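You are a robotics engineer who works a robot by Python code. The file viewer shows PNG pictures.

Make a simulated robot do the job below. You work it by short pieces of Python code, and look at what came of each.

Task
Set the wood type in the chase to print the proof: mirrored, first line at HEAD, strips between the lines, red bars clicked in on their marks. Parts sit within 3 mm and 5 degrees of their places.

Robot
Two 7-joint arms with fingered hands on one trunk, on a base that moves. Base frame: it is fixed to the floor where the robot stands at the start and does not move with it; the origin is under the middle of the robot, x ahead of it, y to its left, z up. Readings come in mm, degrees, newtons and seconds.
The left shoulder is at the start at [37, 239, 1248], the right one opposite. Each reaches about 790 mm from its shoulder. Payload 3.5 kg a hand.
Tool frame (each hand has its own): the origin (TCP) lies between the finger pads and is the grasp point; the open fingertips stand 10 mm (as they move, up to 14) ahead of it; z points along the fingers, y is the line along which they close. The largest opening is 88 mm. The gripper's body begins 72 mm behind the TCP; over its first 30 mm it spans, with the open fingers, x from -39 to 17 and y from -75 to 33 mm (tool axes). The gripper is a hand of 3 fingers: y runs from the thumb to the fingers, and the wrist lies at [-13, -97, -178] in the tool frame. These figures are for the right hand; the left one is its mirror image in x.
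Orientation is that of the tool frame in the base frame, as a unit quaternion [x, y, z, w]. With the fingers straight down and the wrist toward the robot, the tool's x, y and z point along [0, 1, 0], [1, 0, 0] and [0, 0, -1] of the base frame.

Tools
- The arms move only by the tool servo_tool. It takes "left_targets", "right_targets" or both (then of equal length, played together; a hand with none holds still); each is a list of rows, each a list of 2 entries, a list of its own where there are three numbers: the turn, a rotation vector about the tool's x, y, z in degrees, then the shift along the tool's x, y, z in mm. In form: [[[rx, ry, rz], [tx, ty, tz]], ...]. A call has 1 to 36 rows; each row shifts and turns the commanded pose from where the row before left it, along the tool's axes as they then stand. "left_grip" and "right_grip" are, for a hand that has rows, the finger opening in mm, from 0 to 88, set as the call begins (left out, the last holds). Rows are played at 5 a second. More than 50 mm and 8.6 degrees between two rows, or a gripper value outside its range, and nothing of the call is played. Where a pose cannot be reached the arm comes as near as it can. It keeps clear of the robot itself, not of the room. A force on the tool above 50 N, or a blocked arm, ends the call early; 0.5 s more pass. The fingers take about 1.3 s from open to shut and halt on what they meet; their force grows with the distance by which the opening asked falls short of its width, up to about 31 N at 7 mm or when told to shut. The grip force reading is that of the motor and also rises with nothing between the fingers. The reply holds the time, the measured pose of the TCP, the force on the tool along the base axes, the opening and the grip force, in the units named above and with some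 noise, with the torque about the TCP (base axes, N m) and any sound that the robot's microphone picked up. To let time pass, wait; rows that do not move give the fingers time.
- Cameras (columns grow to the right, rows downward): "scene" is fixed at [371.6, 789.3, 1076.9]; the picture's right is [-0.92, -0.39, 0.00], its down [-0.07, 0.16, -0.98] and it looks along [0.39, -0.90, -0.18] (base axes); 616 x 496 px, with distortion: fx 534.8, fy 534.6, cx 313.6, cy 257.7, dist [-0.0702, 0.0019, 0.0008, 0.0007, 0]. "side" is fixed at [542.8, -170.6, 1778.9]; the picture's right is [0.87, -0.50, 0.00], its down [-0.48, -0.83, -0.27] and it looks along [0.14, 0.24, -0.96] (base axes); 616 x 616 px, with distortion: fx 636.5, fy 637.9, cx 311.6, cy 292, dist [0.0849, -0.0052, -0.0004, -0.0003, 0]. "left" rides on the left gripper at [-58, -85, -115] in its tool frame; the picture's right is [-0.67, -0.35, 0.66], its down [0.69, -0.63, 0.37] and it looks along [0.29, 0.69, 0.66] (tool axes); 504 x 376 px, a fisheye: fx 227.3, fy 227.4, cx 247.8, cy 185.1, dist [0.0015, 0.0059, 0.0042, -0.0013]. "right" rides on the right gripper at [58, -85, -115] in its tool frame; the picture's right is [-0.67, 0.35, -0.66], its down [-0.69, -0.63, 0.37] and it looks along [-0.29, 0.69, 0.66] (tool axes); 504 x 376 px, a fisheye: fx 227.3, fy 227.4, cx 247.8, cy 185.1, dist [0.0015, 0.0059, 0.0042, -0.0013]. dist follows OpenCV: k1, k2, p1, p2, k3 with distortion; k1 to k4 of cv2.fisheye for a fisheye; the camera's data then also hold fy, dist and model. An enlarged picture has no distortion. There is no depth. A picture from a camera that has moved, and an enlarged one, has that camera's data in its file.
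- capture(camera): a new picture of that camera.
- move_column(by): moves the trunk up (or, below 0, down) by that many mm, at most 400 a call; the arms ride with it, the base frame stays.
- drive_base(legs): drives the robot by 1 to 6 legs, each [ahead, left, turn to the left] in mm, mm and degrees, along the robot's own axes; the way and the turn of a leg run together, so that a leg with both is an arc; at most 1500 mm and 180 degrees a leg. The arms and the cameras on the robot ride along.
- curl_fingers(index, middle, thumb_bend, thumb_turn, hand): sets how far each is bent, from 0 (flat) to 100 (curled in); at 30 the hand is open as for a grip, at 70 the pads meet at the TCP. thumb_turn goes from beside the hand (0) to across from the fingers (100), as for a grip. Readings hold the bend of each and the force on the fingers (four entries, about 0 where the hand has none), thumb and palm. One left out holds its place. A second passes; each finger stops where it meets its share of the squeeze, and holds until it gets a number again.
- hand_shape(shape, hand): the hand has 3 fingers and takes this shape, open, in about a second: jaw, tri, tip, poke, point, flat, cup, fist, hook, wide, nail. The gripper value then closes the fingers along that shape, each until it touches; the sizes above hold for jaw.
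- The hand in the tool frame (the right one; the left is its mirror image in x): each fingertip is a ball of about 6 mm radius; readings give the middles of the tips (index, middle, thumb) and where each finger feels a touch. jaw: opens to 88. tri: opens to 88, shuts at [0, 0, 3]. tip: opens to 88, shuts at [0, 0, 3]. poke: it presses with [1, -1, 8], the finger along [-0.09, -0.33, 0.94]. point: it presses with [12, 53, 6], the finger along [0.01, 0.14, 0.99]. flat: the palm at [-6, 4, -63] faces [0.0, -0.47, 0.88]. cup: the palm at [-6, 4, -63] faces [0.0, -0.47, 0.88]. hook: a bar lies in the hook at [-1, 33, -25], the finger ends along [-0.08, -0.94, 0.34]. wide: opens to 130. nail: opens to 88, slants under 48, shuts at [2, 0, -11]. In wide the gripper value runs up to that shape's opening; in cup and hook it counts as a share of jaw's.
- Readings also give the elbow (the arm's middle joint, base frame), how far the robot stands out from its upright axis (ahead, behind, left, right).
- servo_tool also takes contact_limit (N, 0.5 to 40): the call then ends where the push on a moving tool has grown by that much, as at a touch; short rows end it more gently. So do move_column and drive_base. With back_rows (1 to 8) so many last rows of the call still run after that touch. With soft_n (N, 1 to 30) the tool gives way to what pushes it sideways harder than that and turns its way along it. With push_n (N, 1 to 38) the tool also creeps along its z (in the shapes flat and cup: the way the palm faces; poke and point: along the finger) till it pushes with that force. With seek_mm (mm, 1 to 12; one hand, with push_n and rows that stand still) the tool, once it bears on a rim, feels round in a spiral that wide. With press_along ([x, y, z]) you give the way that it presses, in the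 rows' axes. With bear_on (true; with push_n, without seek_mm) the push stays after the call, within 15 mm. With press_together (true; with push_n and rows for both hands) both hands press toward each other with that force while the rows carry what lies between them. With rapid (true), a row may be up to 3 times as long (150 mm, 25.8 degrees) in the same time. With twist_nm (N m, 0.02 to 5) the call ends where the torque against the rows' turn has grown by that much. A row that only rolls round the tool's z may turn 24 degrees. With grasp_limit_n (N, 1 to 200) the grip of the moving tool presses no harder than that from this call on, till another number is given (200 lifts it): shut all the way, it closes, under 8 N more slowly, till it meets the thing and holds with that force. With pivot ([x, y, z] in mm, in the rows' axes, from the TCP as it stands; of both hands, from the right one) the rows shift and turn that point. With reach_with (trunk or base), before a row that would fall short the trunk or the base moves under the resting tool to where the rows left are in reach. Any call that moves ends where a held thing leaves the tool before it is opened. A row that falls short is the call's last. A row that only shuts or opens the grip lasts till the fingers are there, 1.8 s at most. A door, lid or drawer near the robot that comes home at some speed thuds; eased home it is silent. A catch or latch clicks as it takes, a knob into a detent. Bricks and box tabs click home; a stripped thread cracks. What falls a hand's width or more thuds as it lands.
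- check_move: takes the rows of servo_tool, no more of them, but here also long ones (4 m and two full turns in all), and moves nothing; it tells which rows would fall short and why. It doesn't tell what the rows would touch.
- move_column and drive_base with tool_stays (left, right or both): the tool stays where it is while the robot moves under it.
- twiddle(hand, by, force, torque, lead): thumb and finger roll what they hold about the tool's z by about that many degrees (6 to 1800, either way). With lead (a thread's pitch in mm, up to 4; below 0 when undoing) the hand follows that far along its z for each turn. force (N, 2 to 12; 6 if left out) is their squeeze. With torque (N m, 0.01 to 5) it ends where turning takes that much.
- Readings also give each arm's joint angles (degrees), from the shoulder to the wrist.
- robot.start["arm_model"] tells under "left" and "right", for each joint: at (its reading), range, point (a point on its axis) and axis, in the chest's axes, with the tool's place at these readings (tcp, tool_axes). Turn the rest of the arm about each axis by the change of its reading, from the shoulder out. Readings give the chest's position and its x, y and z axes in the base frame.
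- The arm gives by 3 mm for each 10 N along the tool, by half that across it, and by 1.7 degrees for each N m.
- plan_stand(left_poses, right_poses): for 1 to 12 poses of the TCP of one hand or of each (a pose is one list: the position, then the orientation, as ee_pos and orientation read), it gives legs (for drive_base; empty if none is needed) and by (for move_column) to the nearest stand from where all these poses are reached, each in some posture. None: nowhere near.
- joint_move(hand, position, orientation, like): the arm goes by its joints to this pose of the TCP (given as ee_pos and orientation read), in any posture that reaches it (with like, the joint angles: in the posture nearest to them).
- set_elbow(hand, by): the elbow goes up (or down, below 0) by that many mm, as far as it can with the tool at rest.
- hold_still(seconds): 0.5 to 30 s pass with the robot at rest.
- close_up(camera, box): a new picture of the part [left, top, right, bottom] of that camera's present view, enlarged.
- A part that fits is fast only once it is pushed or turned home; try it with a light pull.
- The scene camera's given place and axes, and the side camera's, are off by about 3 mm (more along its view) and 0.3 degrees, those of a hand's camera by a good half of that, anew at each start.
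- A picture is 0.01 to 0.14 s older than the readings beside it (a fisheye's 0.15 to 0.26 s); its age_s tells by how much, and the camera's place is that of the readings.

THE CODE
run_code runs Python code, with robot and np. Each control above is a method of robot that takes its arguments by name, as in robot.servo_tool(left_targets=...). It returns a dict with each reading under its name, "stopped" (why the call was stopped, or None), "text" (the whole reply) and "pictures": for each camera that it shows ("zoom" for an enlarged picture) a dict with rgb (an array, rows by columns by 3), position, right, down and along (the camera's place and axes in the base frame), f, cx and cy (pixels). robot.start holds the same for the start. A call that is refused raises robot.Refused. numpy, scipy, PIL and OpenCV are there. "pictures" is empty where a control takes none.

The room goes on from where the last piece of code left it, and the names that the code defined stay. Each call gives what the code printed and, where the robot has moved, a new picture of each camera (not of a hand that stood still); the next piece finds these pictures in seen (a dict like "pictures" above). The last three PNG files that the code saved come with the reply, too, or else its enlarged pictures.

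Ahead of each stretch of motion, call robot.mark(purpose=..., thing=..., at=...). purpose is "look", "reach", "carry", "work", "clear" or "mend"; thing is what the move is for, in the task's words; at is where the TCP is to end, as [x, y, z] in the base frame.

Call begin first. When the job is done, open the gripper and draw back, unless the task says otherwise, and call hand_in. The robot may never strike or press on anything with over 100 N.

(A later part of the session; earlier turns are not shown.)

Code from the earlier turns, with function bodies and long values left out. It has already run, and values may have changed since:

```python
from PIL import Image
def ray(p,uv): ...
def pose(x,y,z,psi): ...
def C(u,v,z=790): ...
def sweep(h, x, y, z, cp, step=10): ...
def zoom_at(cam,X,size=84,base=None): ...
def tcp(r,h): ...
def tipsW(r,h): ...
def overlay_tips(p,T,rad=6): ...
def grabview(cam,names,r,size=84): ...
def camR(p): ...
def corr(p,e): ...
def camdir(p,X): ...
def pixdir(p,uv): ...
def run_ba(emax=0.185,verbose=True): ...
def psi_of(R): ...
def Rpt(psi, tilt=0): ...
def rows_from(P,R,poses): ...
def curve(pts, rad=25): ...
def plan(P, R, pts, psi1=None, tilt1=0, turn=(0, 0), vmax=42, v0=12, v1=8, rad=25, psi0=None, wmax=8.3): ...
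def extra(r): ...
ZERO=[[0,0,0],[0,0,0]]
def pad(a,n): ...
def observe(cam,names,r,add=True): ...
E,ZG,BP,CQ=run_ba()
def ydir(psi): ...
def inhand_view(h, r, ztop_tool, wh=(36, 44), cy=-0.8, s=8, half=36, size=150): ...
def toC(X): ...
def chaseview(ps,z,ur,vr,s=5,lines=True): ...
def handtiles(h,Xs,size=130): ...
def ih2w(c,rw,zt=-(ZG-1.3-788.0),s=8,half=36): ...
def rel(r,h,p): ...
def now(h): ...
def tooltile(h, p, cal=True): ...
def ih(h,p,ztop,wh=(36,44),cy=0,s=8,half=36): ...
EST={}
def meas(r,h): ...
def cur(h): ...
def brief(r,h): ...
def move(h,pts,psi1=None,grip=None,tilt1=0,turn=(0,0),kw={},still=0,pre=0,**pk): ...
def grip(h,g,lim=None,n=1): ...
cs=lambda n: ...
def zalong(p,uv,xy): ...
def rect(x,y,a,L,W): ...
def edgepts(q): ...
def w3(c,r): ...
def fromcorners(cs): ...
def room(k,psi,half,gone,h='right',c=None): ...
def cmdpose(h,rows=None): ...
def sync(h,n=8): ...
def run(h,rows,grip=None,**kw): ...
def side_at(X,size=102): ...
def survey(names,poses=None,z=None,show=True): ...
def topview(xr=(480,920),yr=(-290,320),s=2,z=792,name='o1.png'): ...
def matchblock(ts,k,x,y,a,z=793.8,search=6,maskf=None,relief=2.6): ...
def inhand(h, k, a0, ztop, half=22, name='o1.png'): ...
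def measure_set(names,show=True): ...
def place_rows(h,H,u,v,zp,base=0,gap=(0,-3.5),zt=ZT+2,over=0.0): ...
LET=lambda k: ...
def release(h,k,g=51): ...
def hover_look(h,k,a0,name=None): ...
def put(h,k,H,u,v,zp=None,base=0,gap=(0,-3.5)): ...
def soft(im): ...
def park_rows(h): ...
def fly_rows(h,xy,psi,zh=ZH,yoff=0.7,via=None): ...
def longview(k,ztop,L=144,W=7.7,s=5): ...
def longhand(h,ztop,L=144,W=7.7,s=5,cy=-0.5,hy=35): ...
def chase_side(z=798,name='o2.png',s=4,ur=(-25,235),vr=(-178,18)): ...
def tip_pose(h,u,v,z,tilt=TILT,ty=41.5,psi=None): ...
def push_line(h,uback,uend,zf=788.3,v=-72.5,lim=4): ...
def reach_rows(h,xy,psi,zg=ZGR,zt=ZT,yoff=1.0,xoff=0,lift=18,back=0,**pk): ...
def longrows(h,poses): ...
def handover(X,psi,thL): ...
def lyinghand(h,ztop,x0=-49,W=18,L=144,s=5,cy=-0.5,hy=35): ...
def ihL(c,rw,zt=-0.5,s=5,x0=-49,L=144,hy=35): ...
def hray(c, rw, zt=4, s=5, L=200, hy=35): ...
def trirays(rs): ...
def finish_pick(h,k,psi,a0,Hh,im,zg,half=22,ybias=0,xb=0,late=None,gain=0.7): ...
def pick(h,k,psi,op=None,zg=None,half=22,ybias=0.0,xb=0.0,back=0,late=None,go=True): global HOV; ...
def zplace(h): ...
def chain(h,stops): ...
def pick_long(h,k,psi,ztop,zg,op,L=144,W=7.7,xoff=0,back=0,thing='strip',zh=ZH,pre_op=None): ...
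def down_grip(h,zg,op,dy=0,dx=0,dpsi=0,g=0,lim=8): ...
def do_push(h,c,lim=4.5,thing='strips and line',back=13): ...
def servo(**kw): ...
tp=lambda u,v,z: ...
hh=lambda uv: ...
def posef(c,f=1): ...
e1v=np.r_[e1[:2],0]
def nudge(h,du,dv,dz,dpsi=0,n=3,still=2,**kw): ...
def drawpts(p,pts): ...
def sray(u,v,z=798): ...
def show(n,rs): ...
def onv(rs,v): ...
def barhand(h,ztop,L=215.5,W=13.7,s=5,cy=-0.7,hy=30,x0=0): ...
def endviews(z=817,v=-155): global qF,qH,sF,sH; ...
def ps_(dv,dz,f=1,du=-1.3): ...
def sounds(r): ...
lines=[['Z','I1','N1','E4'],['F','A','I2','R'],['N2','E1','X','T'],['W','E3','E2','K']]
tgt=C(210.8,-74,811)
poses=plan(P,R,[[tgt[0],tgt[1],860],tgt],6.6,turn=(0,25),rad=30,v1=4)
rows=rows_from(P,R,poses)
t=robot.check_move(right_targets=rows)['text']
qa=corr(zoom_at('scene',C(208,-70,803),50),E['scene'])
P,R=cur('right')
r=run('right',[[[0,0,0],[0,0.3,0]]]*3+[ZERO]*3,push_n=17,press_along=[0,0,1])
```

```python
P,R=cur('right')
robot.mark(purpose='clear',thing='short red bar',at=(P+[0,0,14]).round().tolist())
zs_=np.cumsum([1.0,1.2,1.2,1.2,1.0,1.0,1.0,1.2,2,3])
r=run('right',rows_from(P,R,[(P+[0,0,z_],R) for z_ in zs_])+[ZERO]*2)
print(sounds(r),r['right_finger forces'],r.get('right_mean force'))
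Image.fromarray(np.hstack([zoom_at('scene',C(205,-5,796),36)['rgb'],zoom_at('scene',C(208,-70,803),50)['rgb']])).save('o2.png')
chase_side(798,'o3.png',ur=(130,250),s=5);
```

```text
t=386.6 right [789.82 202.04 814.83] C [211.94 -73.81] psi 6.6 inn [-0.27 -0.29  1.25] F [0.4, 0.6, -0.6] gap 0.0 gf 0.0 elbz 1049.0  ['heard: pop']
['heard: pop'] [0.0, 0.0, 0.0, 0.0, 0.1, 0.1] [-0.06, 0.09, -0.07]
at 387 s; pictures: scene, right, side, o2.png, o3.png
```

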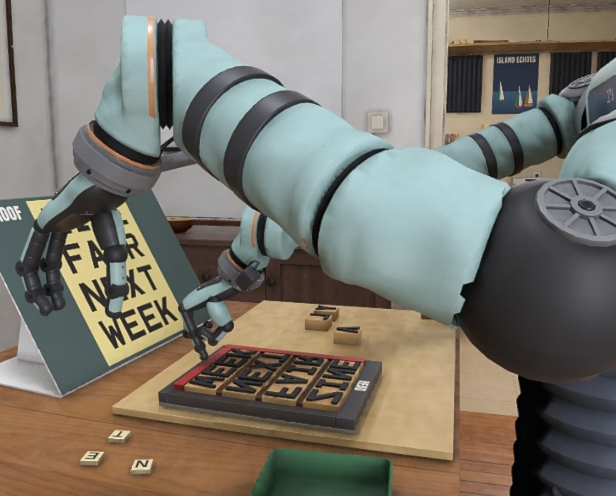

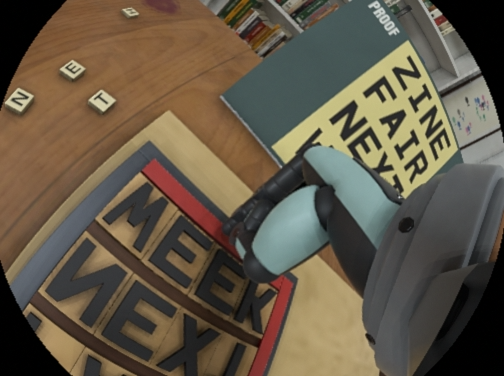

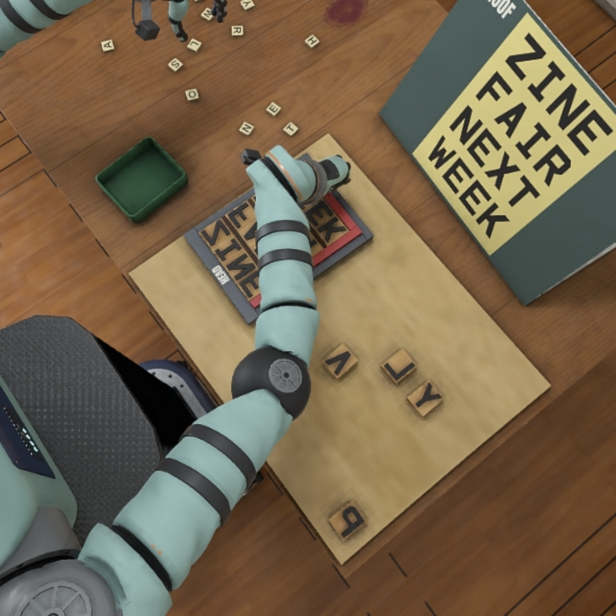

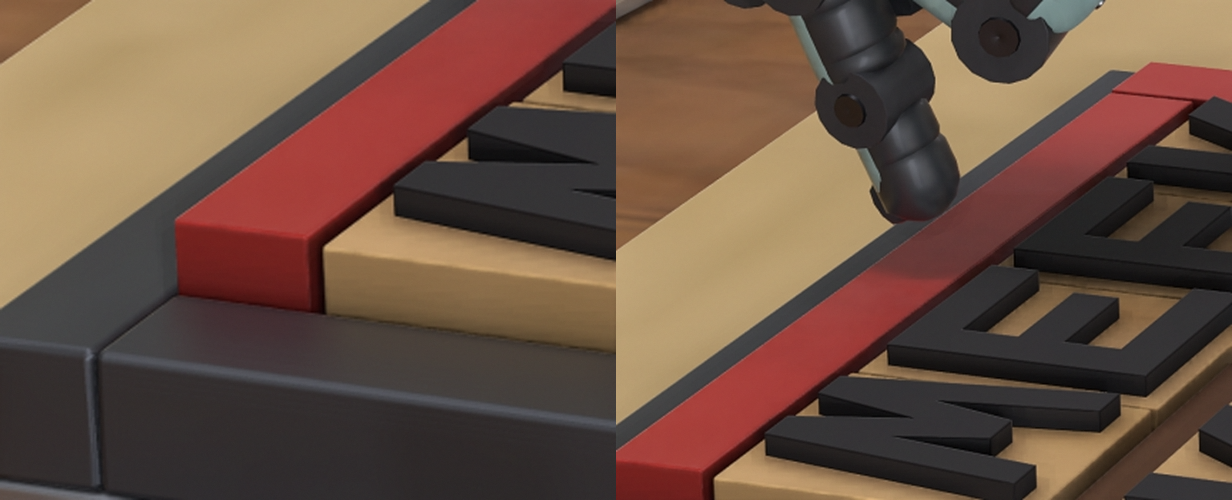

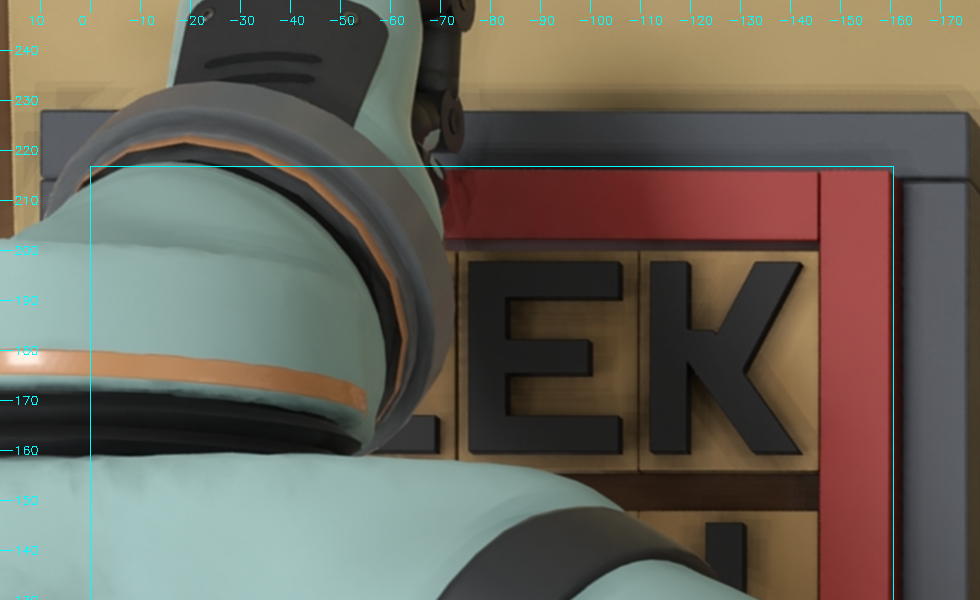

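```python
P,R=cur('right')
tipl=np.array([1.7,-0.4,2.5])
tip0=P+R@tipl;print(toC(tip0),tip0[2])
Q=Rpt(6.6,-19);fd=Q@np.array([-0.09,-0.33,0.94]);print(fd)
tipT=C(210.5,-72.5,808.0)
poses=[]
for f in(0.33,0.67,1.0):
    Qi=Rpt(6.6,-19*f);poses.append((tip0+(tipT-tip0)*f**2-Qi@tipl,Qi))
rows=rows_from(P,R,poses);t=robot.check_move(right_targets=rows)['text'];print(t[:200]);assert t.startswith('every')
robot.mark(purpose='mend',thing='short red bar',at=poses[-1][0].round().tolist())
r=run('right',rows+[ZERO]*2);print(sounds(r),r['right_fingertips'],r.get('right_mean force'))
qa=corr(zoom_at('scene',C(208,-70,803),50),E['scene']);qh=zoom_at('right',C(208,-72,802),70)
Image.fromarray(np.hstack([qa['rgb'],qh['rgb'][:500]])).save('o2.png')
chase_side(798,'o3.png',ur=(130,250),s=5);
```

```text
[211.54 -72.11] 812.3246169060216
[ 0.   -0.09 -1.  ]
every row is in reach
right fingertips at the last pose, as now bent (base frame): [[787.0, 203.0, 808.0], [773.0, 192.0, 846.0], [773.0, 205.0, 842.0]]
t=387.7 right [788.   201.44 810.49] C [210.07 -74.2 ] psi 6.6 inn [-0.4   0.94  0.46] F [-0.6, 0.1, -0.4] gap 0.0 gf 0.2 elbz 1019.2  
[] [[2.1, 0.1, 2.4], [-8.4, -3.7, -38.5], [5.5, -2.2, -33.6]] [-0.04, -0.05, 0.44]
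at 388 s; pictures: scene, right, side, o2.png, o3.png
```

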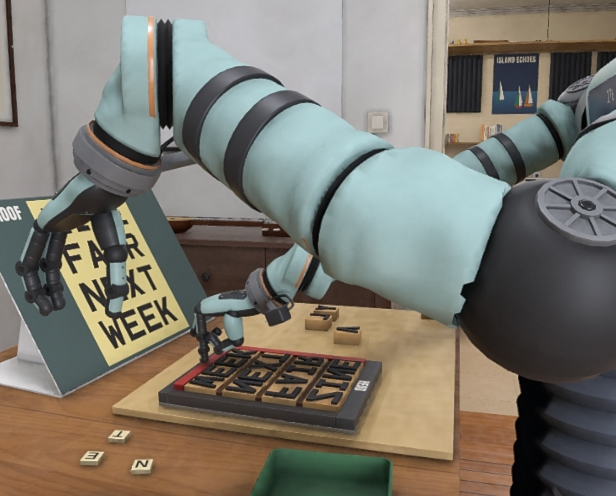

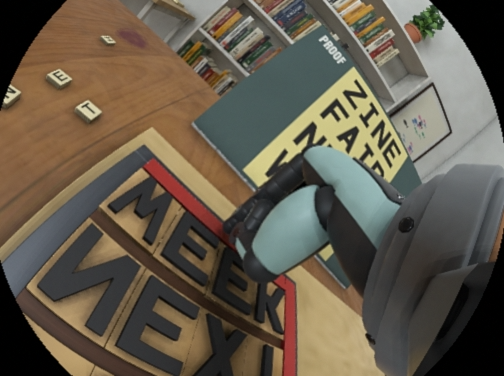

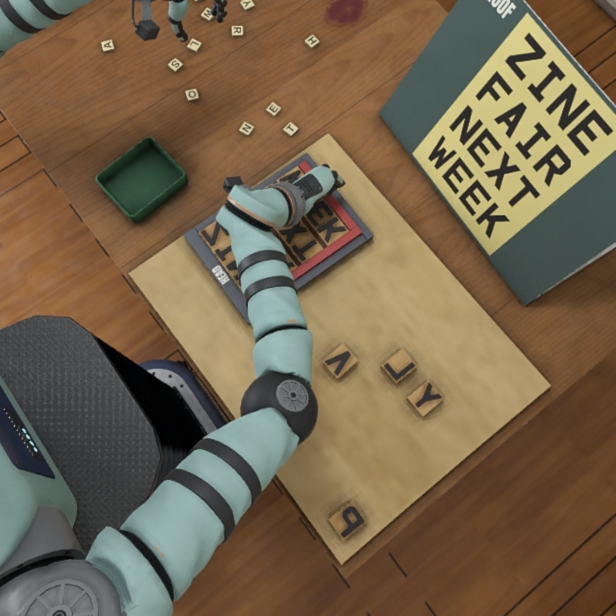

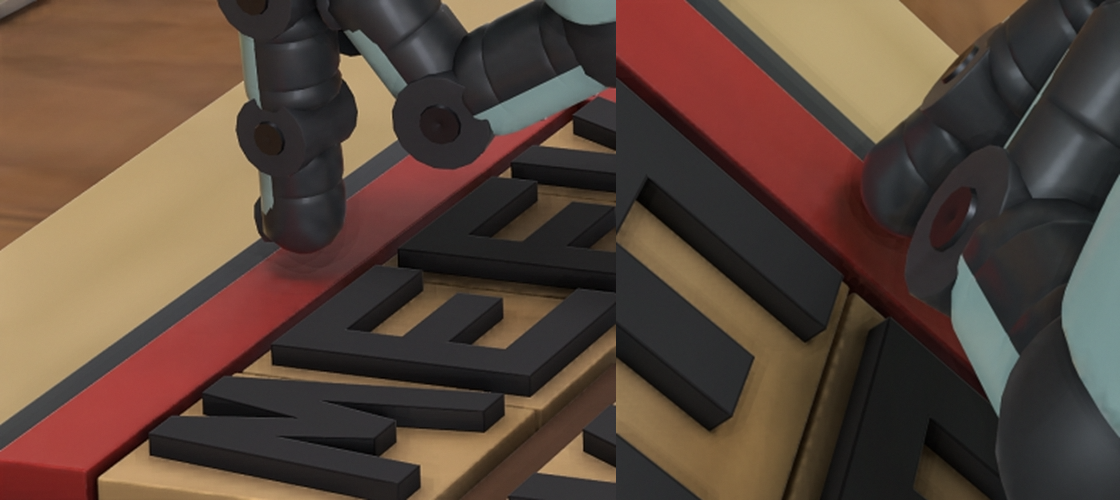

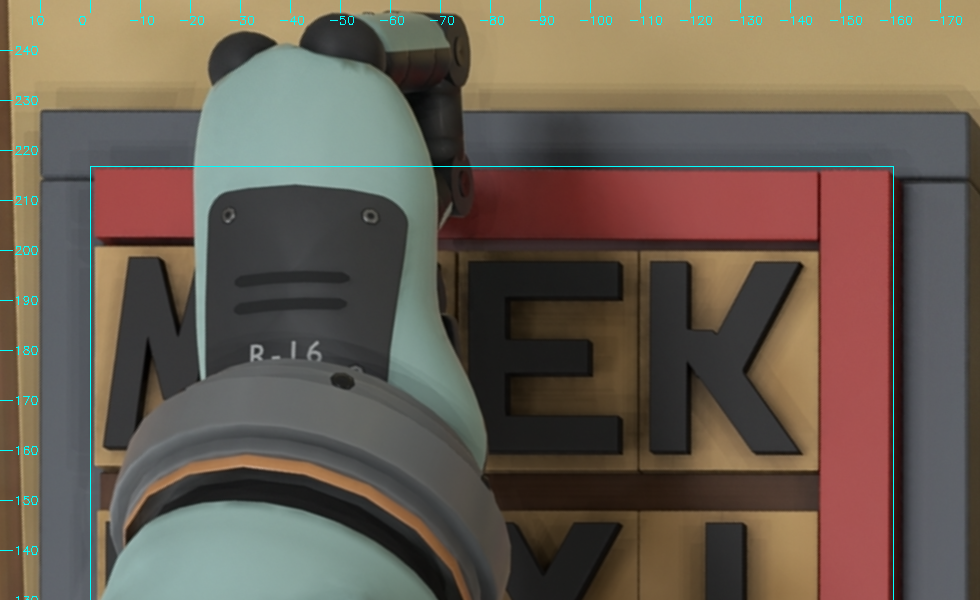

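```python
show('tip',[ray(qa,(305,212)),sray(212.3,-69.5)])
P,R=cur('right');dn=(R.T@np.array([0,0,-1.])).round(3).tolist()
robot.mark(purpose='mend',thing='short red bar',at=(P+[0,0,-4]).round().tolist())
for f_ in(6,9,12,15,18):
    r=run('right',[ZERO]*3,push_n=f_,press_along=dn)
    print(f_,sounds(r),r['right_finger forces'][0],r['right_fingertips'][0],r.get('right_mean force'),r['right_torque'])
    if sounds(r):break
Image.fromarray(np.hstack([zoom_at('scene',C(205,-5,796),36)['rgb'],zoom_at('scene',C(208,-70,803),50)['rgb']])).save('o2.png')
chase_side(798,'o3.png',ur=(130,250),s=5);
```

```text
tip [209.5 -72.8] 807.1 [0.09, 0.09]
sync right [ 0.67  0.3  -3.31] [0.07 0.19 0.02] rms 0.29
t=388.7 right [788.45 201.82 804.15] C [210.55 -73.87] psi 6.6 inn [-0.67 -0.3   3.31] F [-1.8, -1.4, 7.3] gap 0.0 gf 0.0 elbz 1016.4  ['heard: snap']
6 ['heard: snap'] 7.5 [2.1, 0.1, 2.4] [-0.33, -0.12, 2.7] [0.04, -0.03, 0.0]
at 389 s; pictures: scene, right, side, o2.png, o3.png
```

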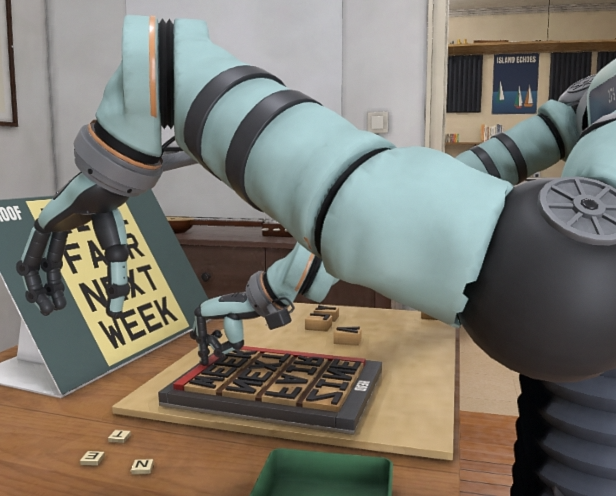

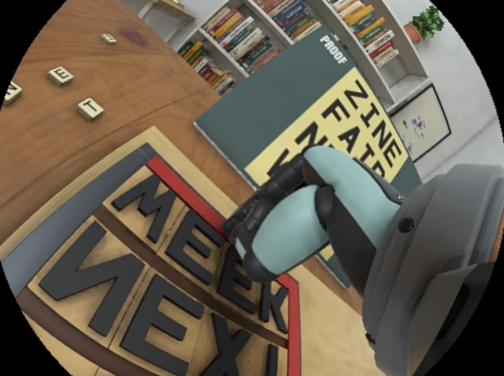

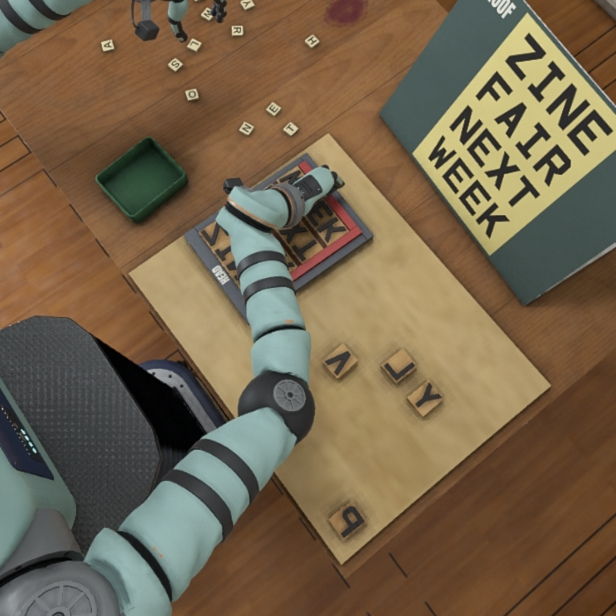

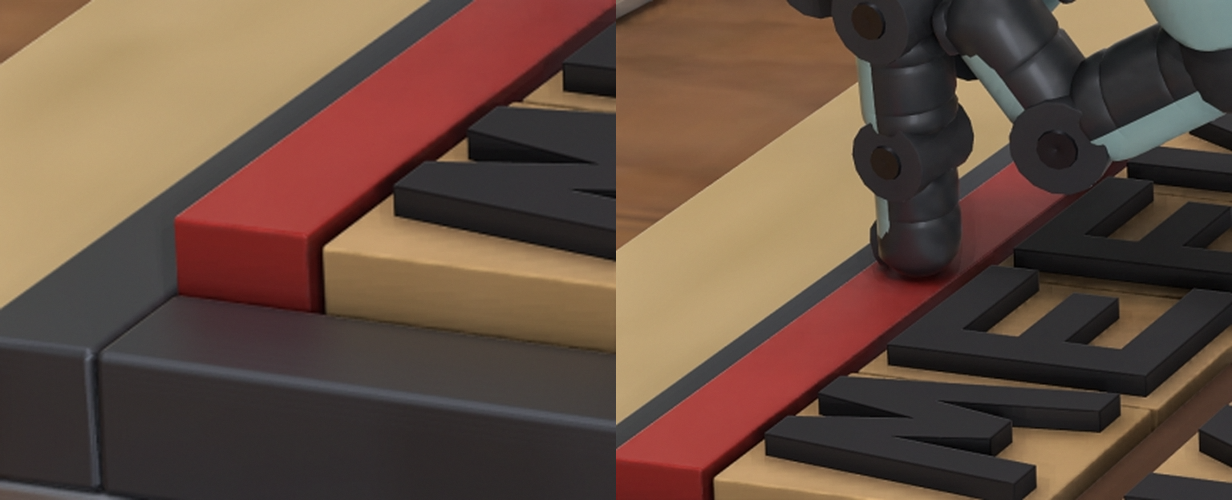

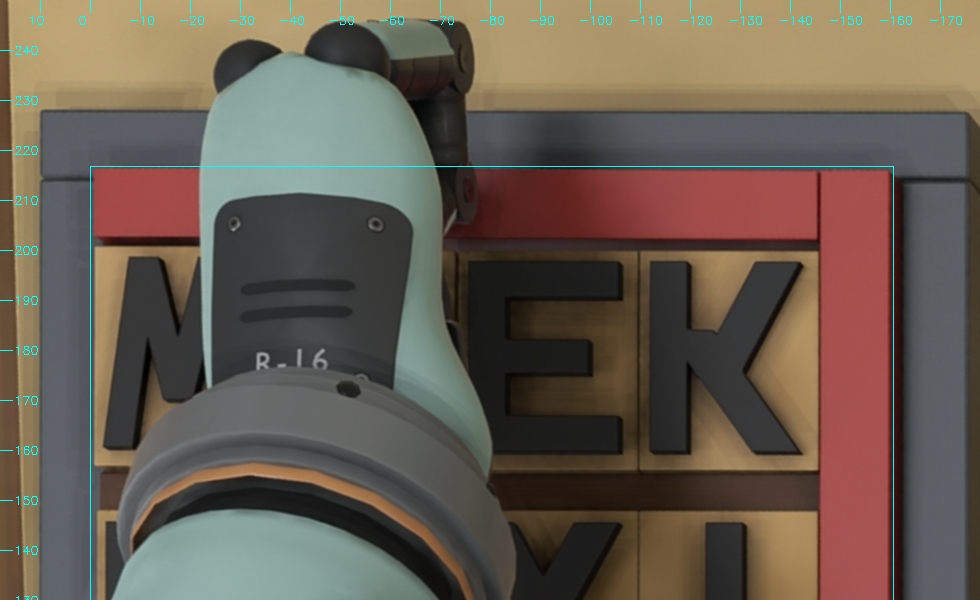

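```python
P,R=cur('right')
robot.mark(purpose='clear',thing='short red bar',at=(P+[0,0,10]).round().tolist())
zs_=np.cumsum([0.8,0.9,0.9,1.0,1.4,2,3])
r=run('right',rows_from(P,R,[(P+[0,0,z_],R) for z_ in zs_])+[ZERO]*2)
print(sounds(r),r['right_finger forces'],r.get('right_mean force'))
Image.fromarray(np.hstack([zoom_at('scene',C(205,-5,796),36)['rgb'],zoom_at('scene',C(208,-70,803),50)['rgb']])).save('o2.png')
chase_side(798,'o3.png',ur=(130,250),s=5);
```

```text
t=391.0 right [788.45 201.82 814.16] C [210.55 -73.87] psi 6.6 inn [ 0.32 -0.81  1.23] F [0.5, 0.1, 0.8] gap 0.0 gf 0.0 elbz 1017.7  
[] [0.0, 0.1, 0.1, 0.1, 0.0, 0.1] [0.23, 0.0, -0.05]
at 391 s; pictures: scene, right, side, o2.png, o3.png
```

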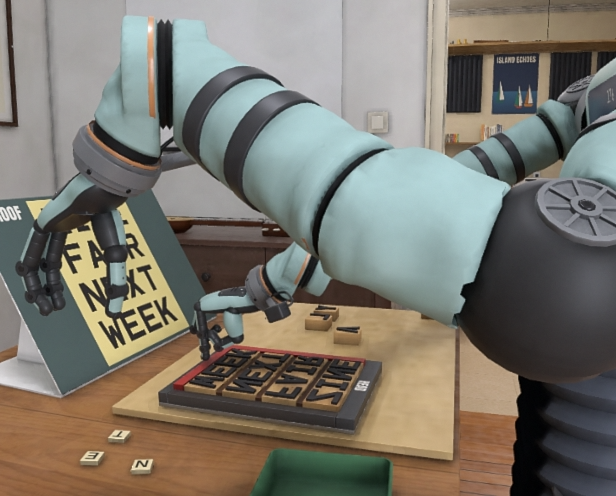

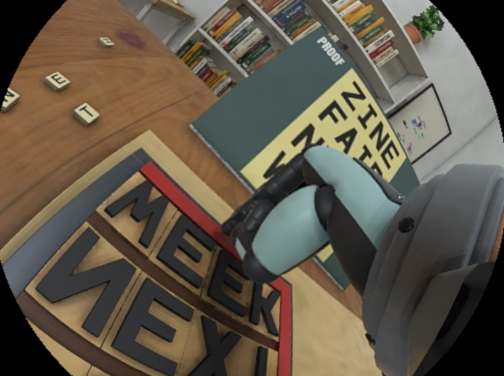

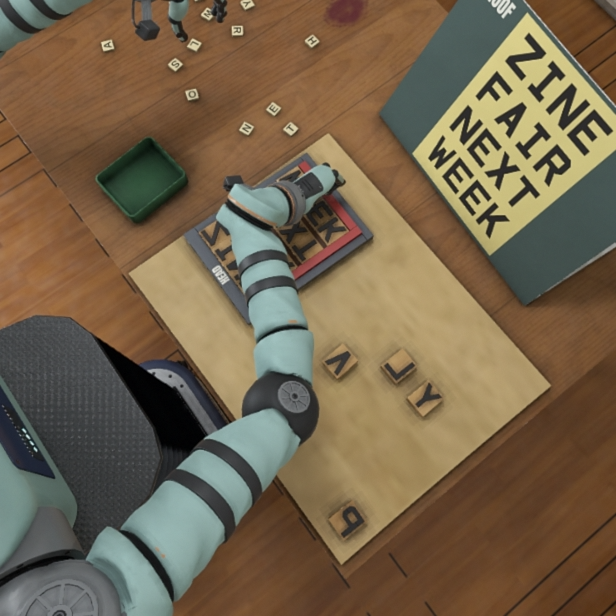

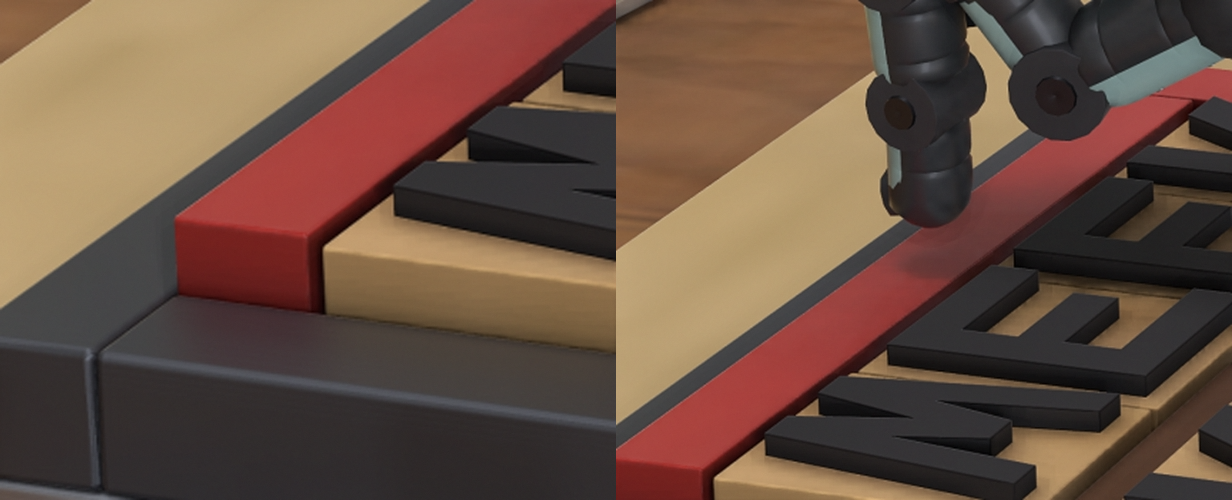

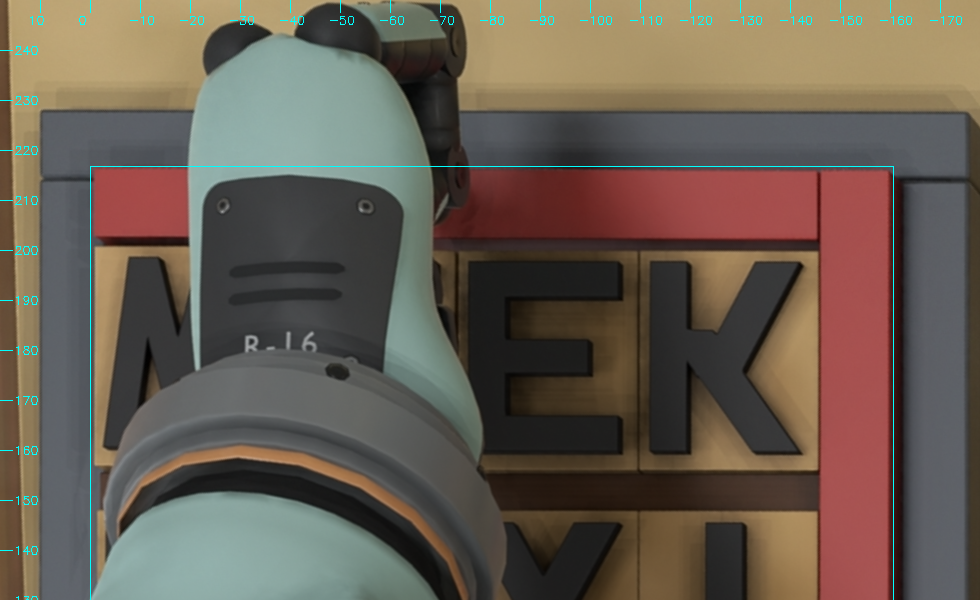

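```python
P,R=cur('right');pk=np.array([740,-200,940.])
robot.mark(purpose='clear',thing='short red bar',at=pk.tolist())
poses=plan(P,R,[[P[0],P[1],880],pk],20,turn=(25,0),rad=35)
rows=rows_from(P,R,poses);t=robot.check_move(right_targets=rows)['text'];assert t.startswith('every'),t
r=run('right',rows);print(sounds(r))
r=robot.hand_shape(shape='jaw',hand='right');print(sounds(r),r['right_finger_gap'],r['left_finger_gap'])
r=robot.hold_still(seconds=1.0);print(sounds(r),r['right_finger_gap'])
for l_ in lines:measure_set(l_)
survey(['V','L','Y','P'])
endviews(803,-153)
Image.fromarray(np.hstack([zoom_at('scene',C(205,-5,796),36)['rgb'],zoom_at('scene',C(108,-80,795),240)['rgb']])).save('o2.png')
ps=chase_side(798,'o3.png',ur=(-25,240),vr=(-185,20),s=4)
```

```text
t=395.0 right [ 740. -200.  940.] C [ 116.24 -467.46] psi 20.0 inn [-0.86 -1.16 -0.54] F [-1.4, 0.5, 0.1] gap 0.0 gf 0.1 elbz 1157.2  
[]
[] 79.4 48.9
[] 82.5
  in chase Z:[22.2, -18.8, 0.1]/0.12 I1:[22.1, -54.9, -0.1]/0.06 N1:[22.0, -90.9, -0.1]/0.14 E4:[22.0, -126.8, -0.2]/0.12
  in chase F:[74.1, -18.8, -0.7]/0.09 A:[74.2, -55.2, -0.0]/0.09 I2:[74.1, -91.2, -0.1]/0.06 R:[74.0, -126.8, 0.0]/0.08
  in chase N2:[126.3, -19.1, 0.0]/0.15 E1:[126.2, -55.2, -0.1]/0.13 X:[126.1, -91.4, -0.2]/0.08 T:[126.1, -127.4, -0.3]/0.09
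  in chase W:[179.2, -18.5, 0.1]/0.18 E3:[178.4, -54.6, -0.2]/0.13 E2:[178.3, -91.2, -0.0]/0.13 K:[178.2, -127.3, -0.1]/0.14
  survey V:[0.0, 0.3, -0.2]/0.09 L:[-0.1, 0.1, 0.1]/0.10 Y:[-0.1, 0.0, 0.1]/0.09 P:[-0.1, 0.2, 0.0]/0.09
at 397 s; pictures: scene, right, side, o1.png, o2.png, o3.png
```

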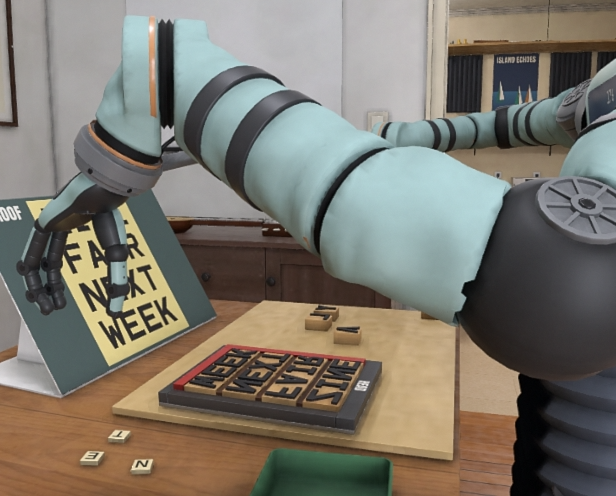

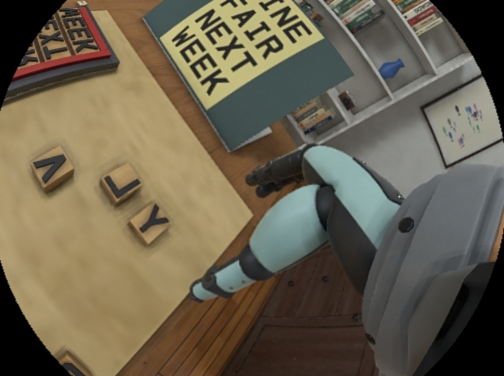

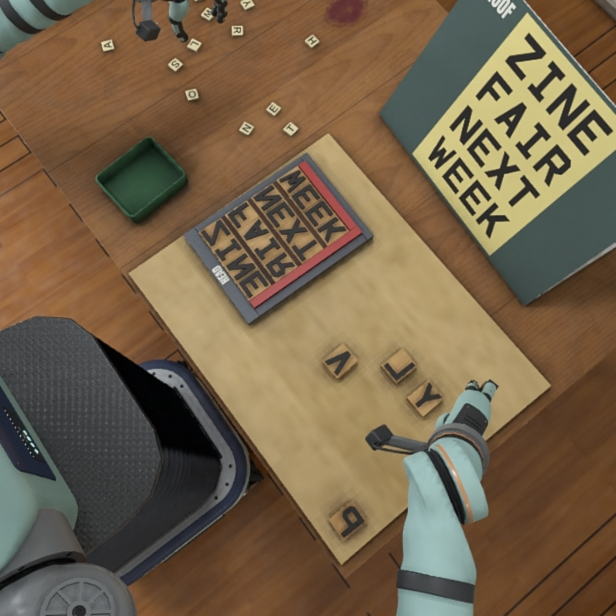

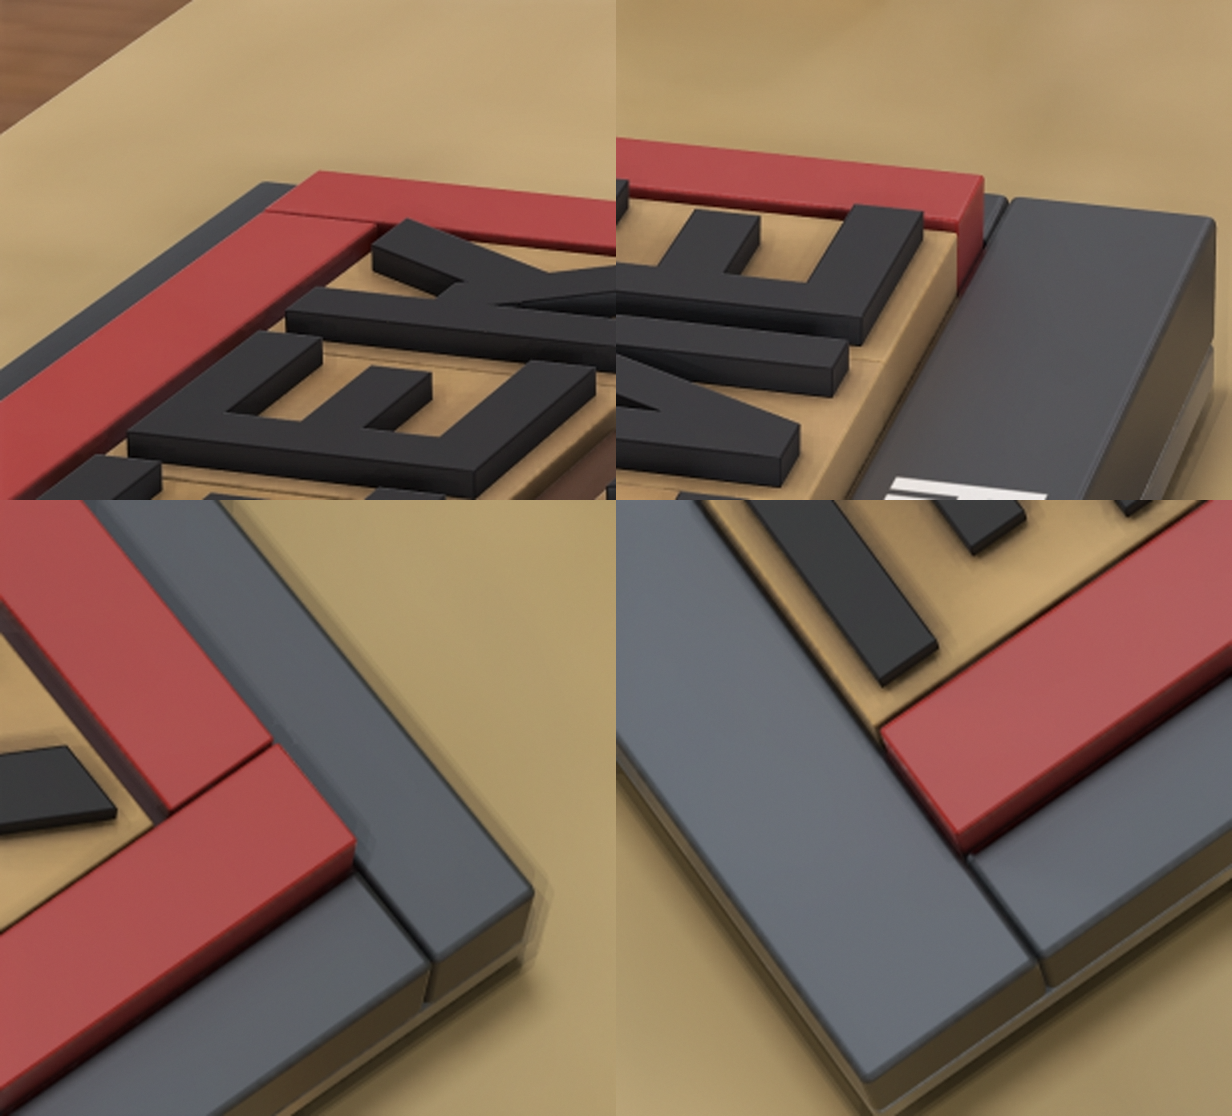

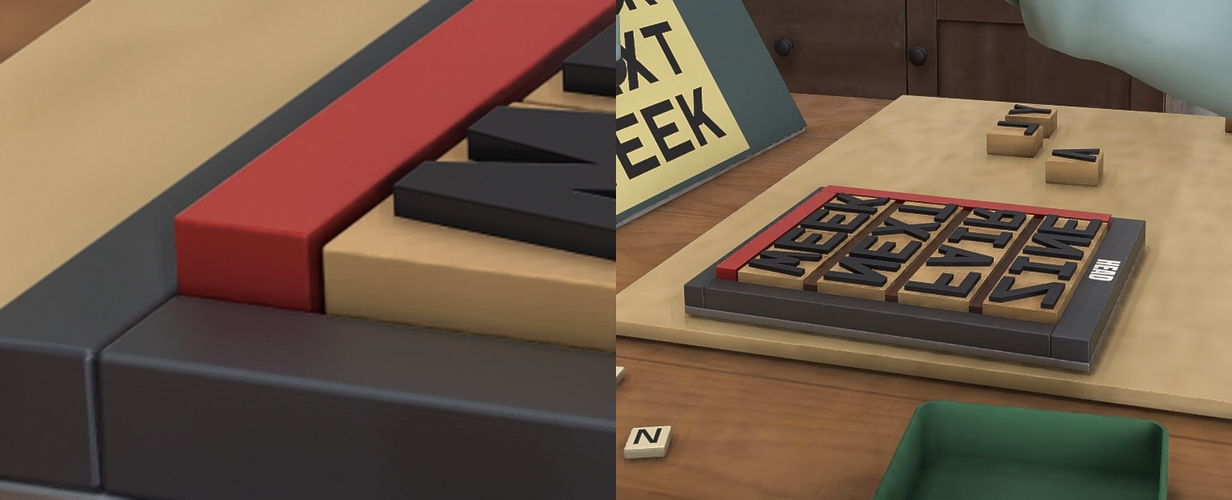

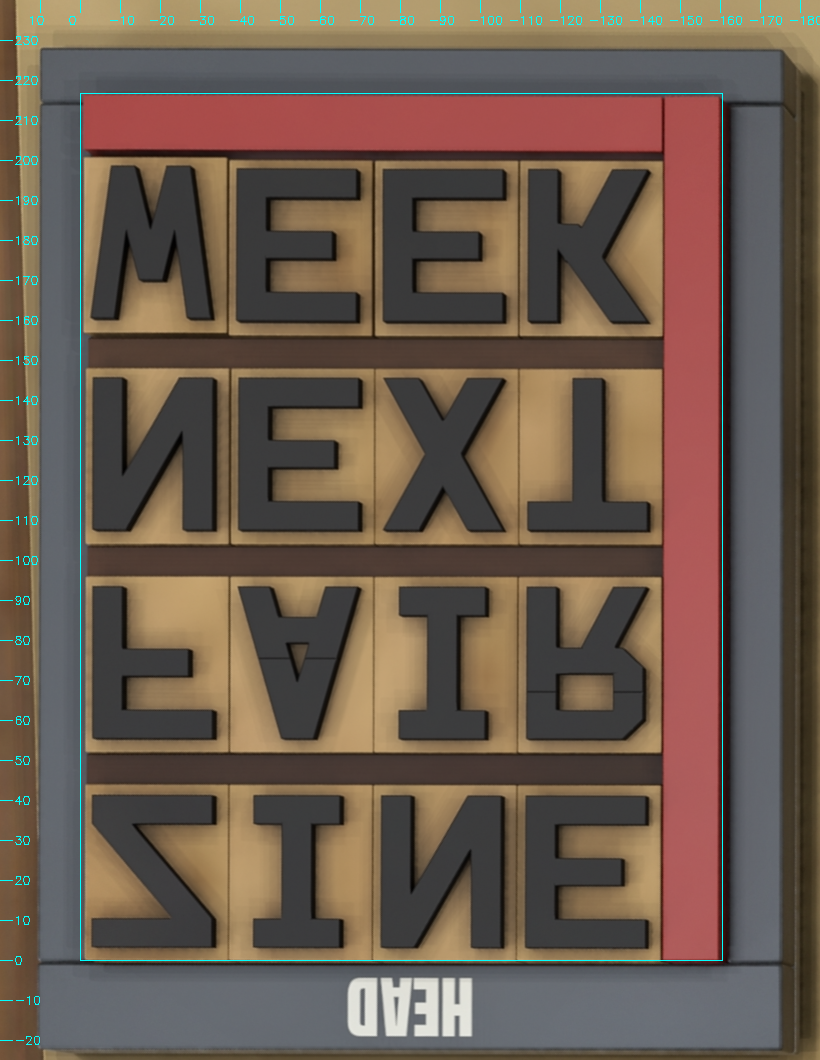

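```python
a=robot.start['pictures']['side']['rgb'];b=robot.capture(camera='side')['pictures']['side']['rgb']
Image.fromarray(np.hstack([a,b])).save('o1.png')
a=robot.start['pictures']['scene']['rgb'];b=robot.capture(camera='scene')['pictures']['scene']['rgb']
Image.fromarray(np.hstack([a,b])).save('o2.png')
```

```text
at 397 s; pictures: o1.png, o2.png
```

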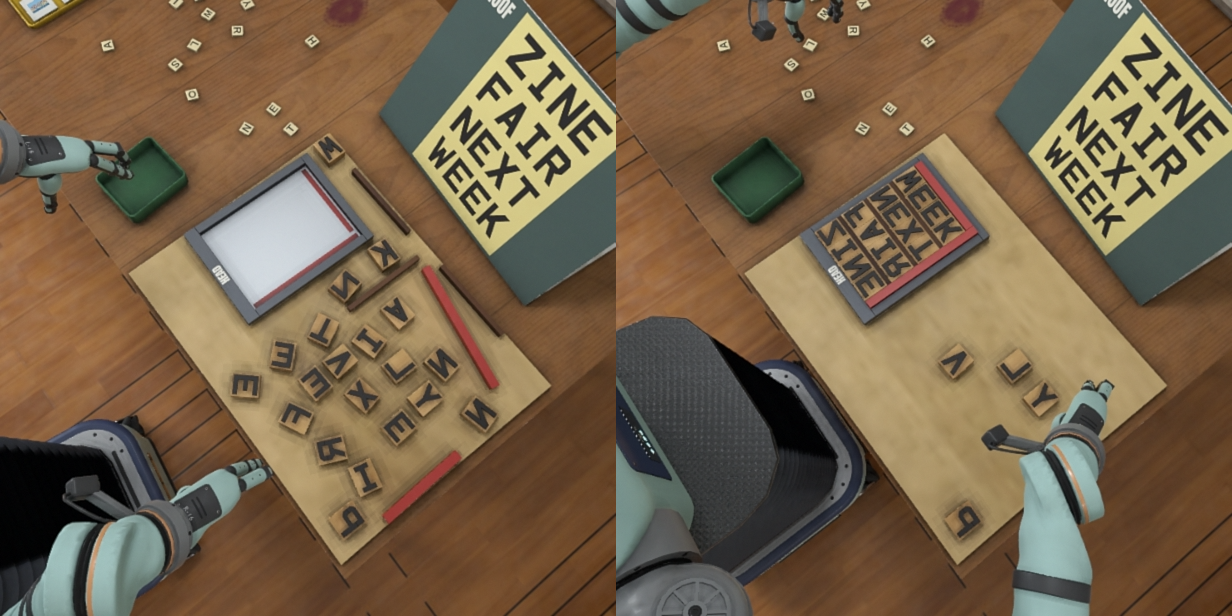

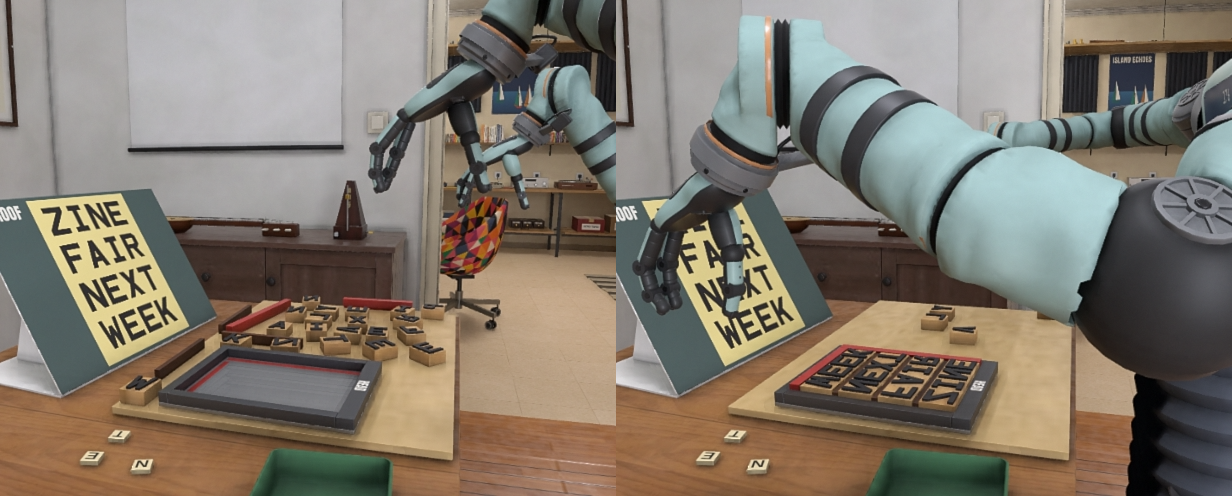

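Request:
hand_in()

```text
Handed in.
```

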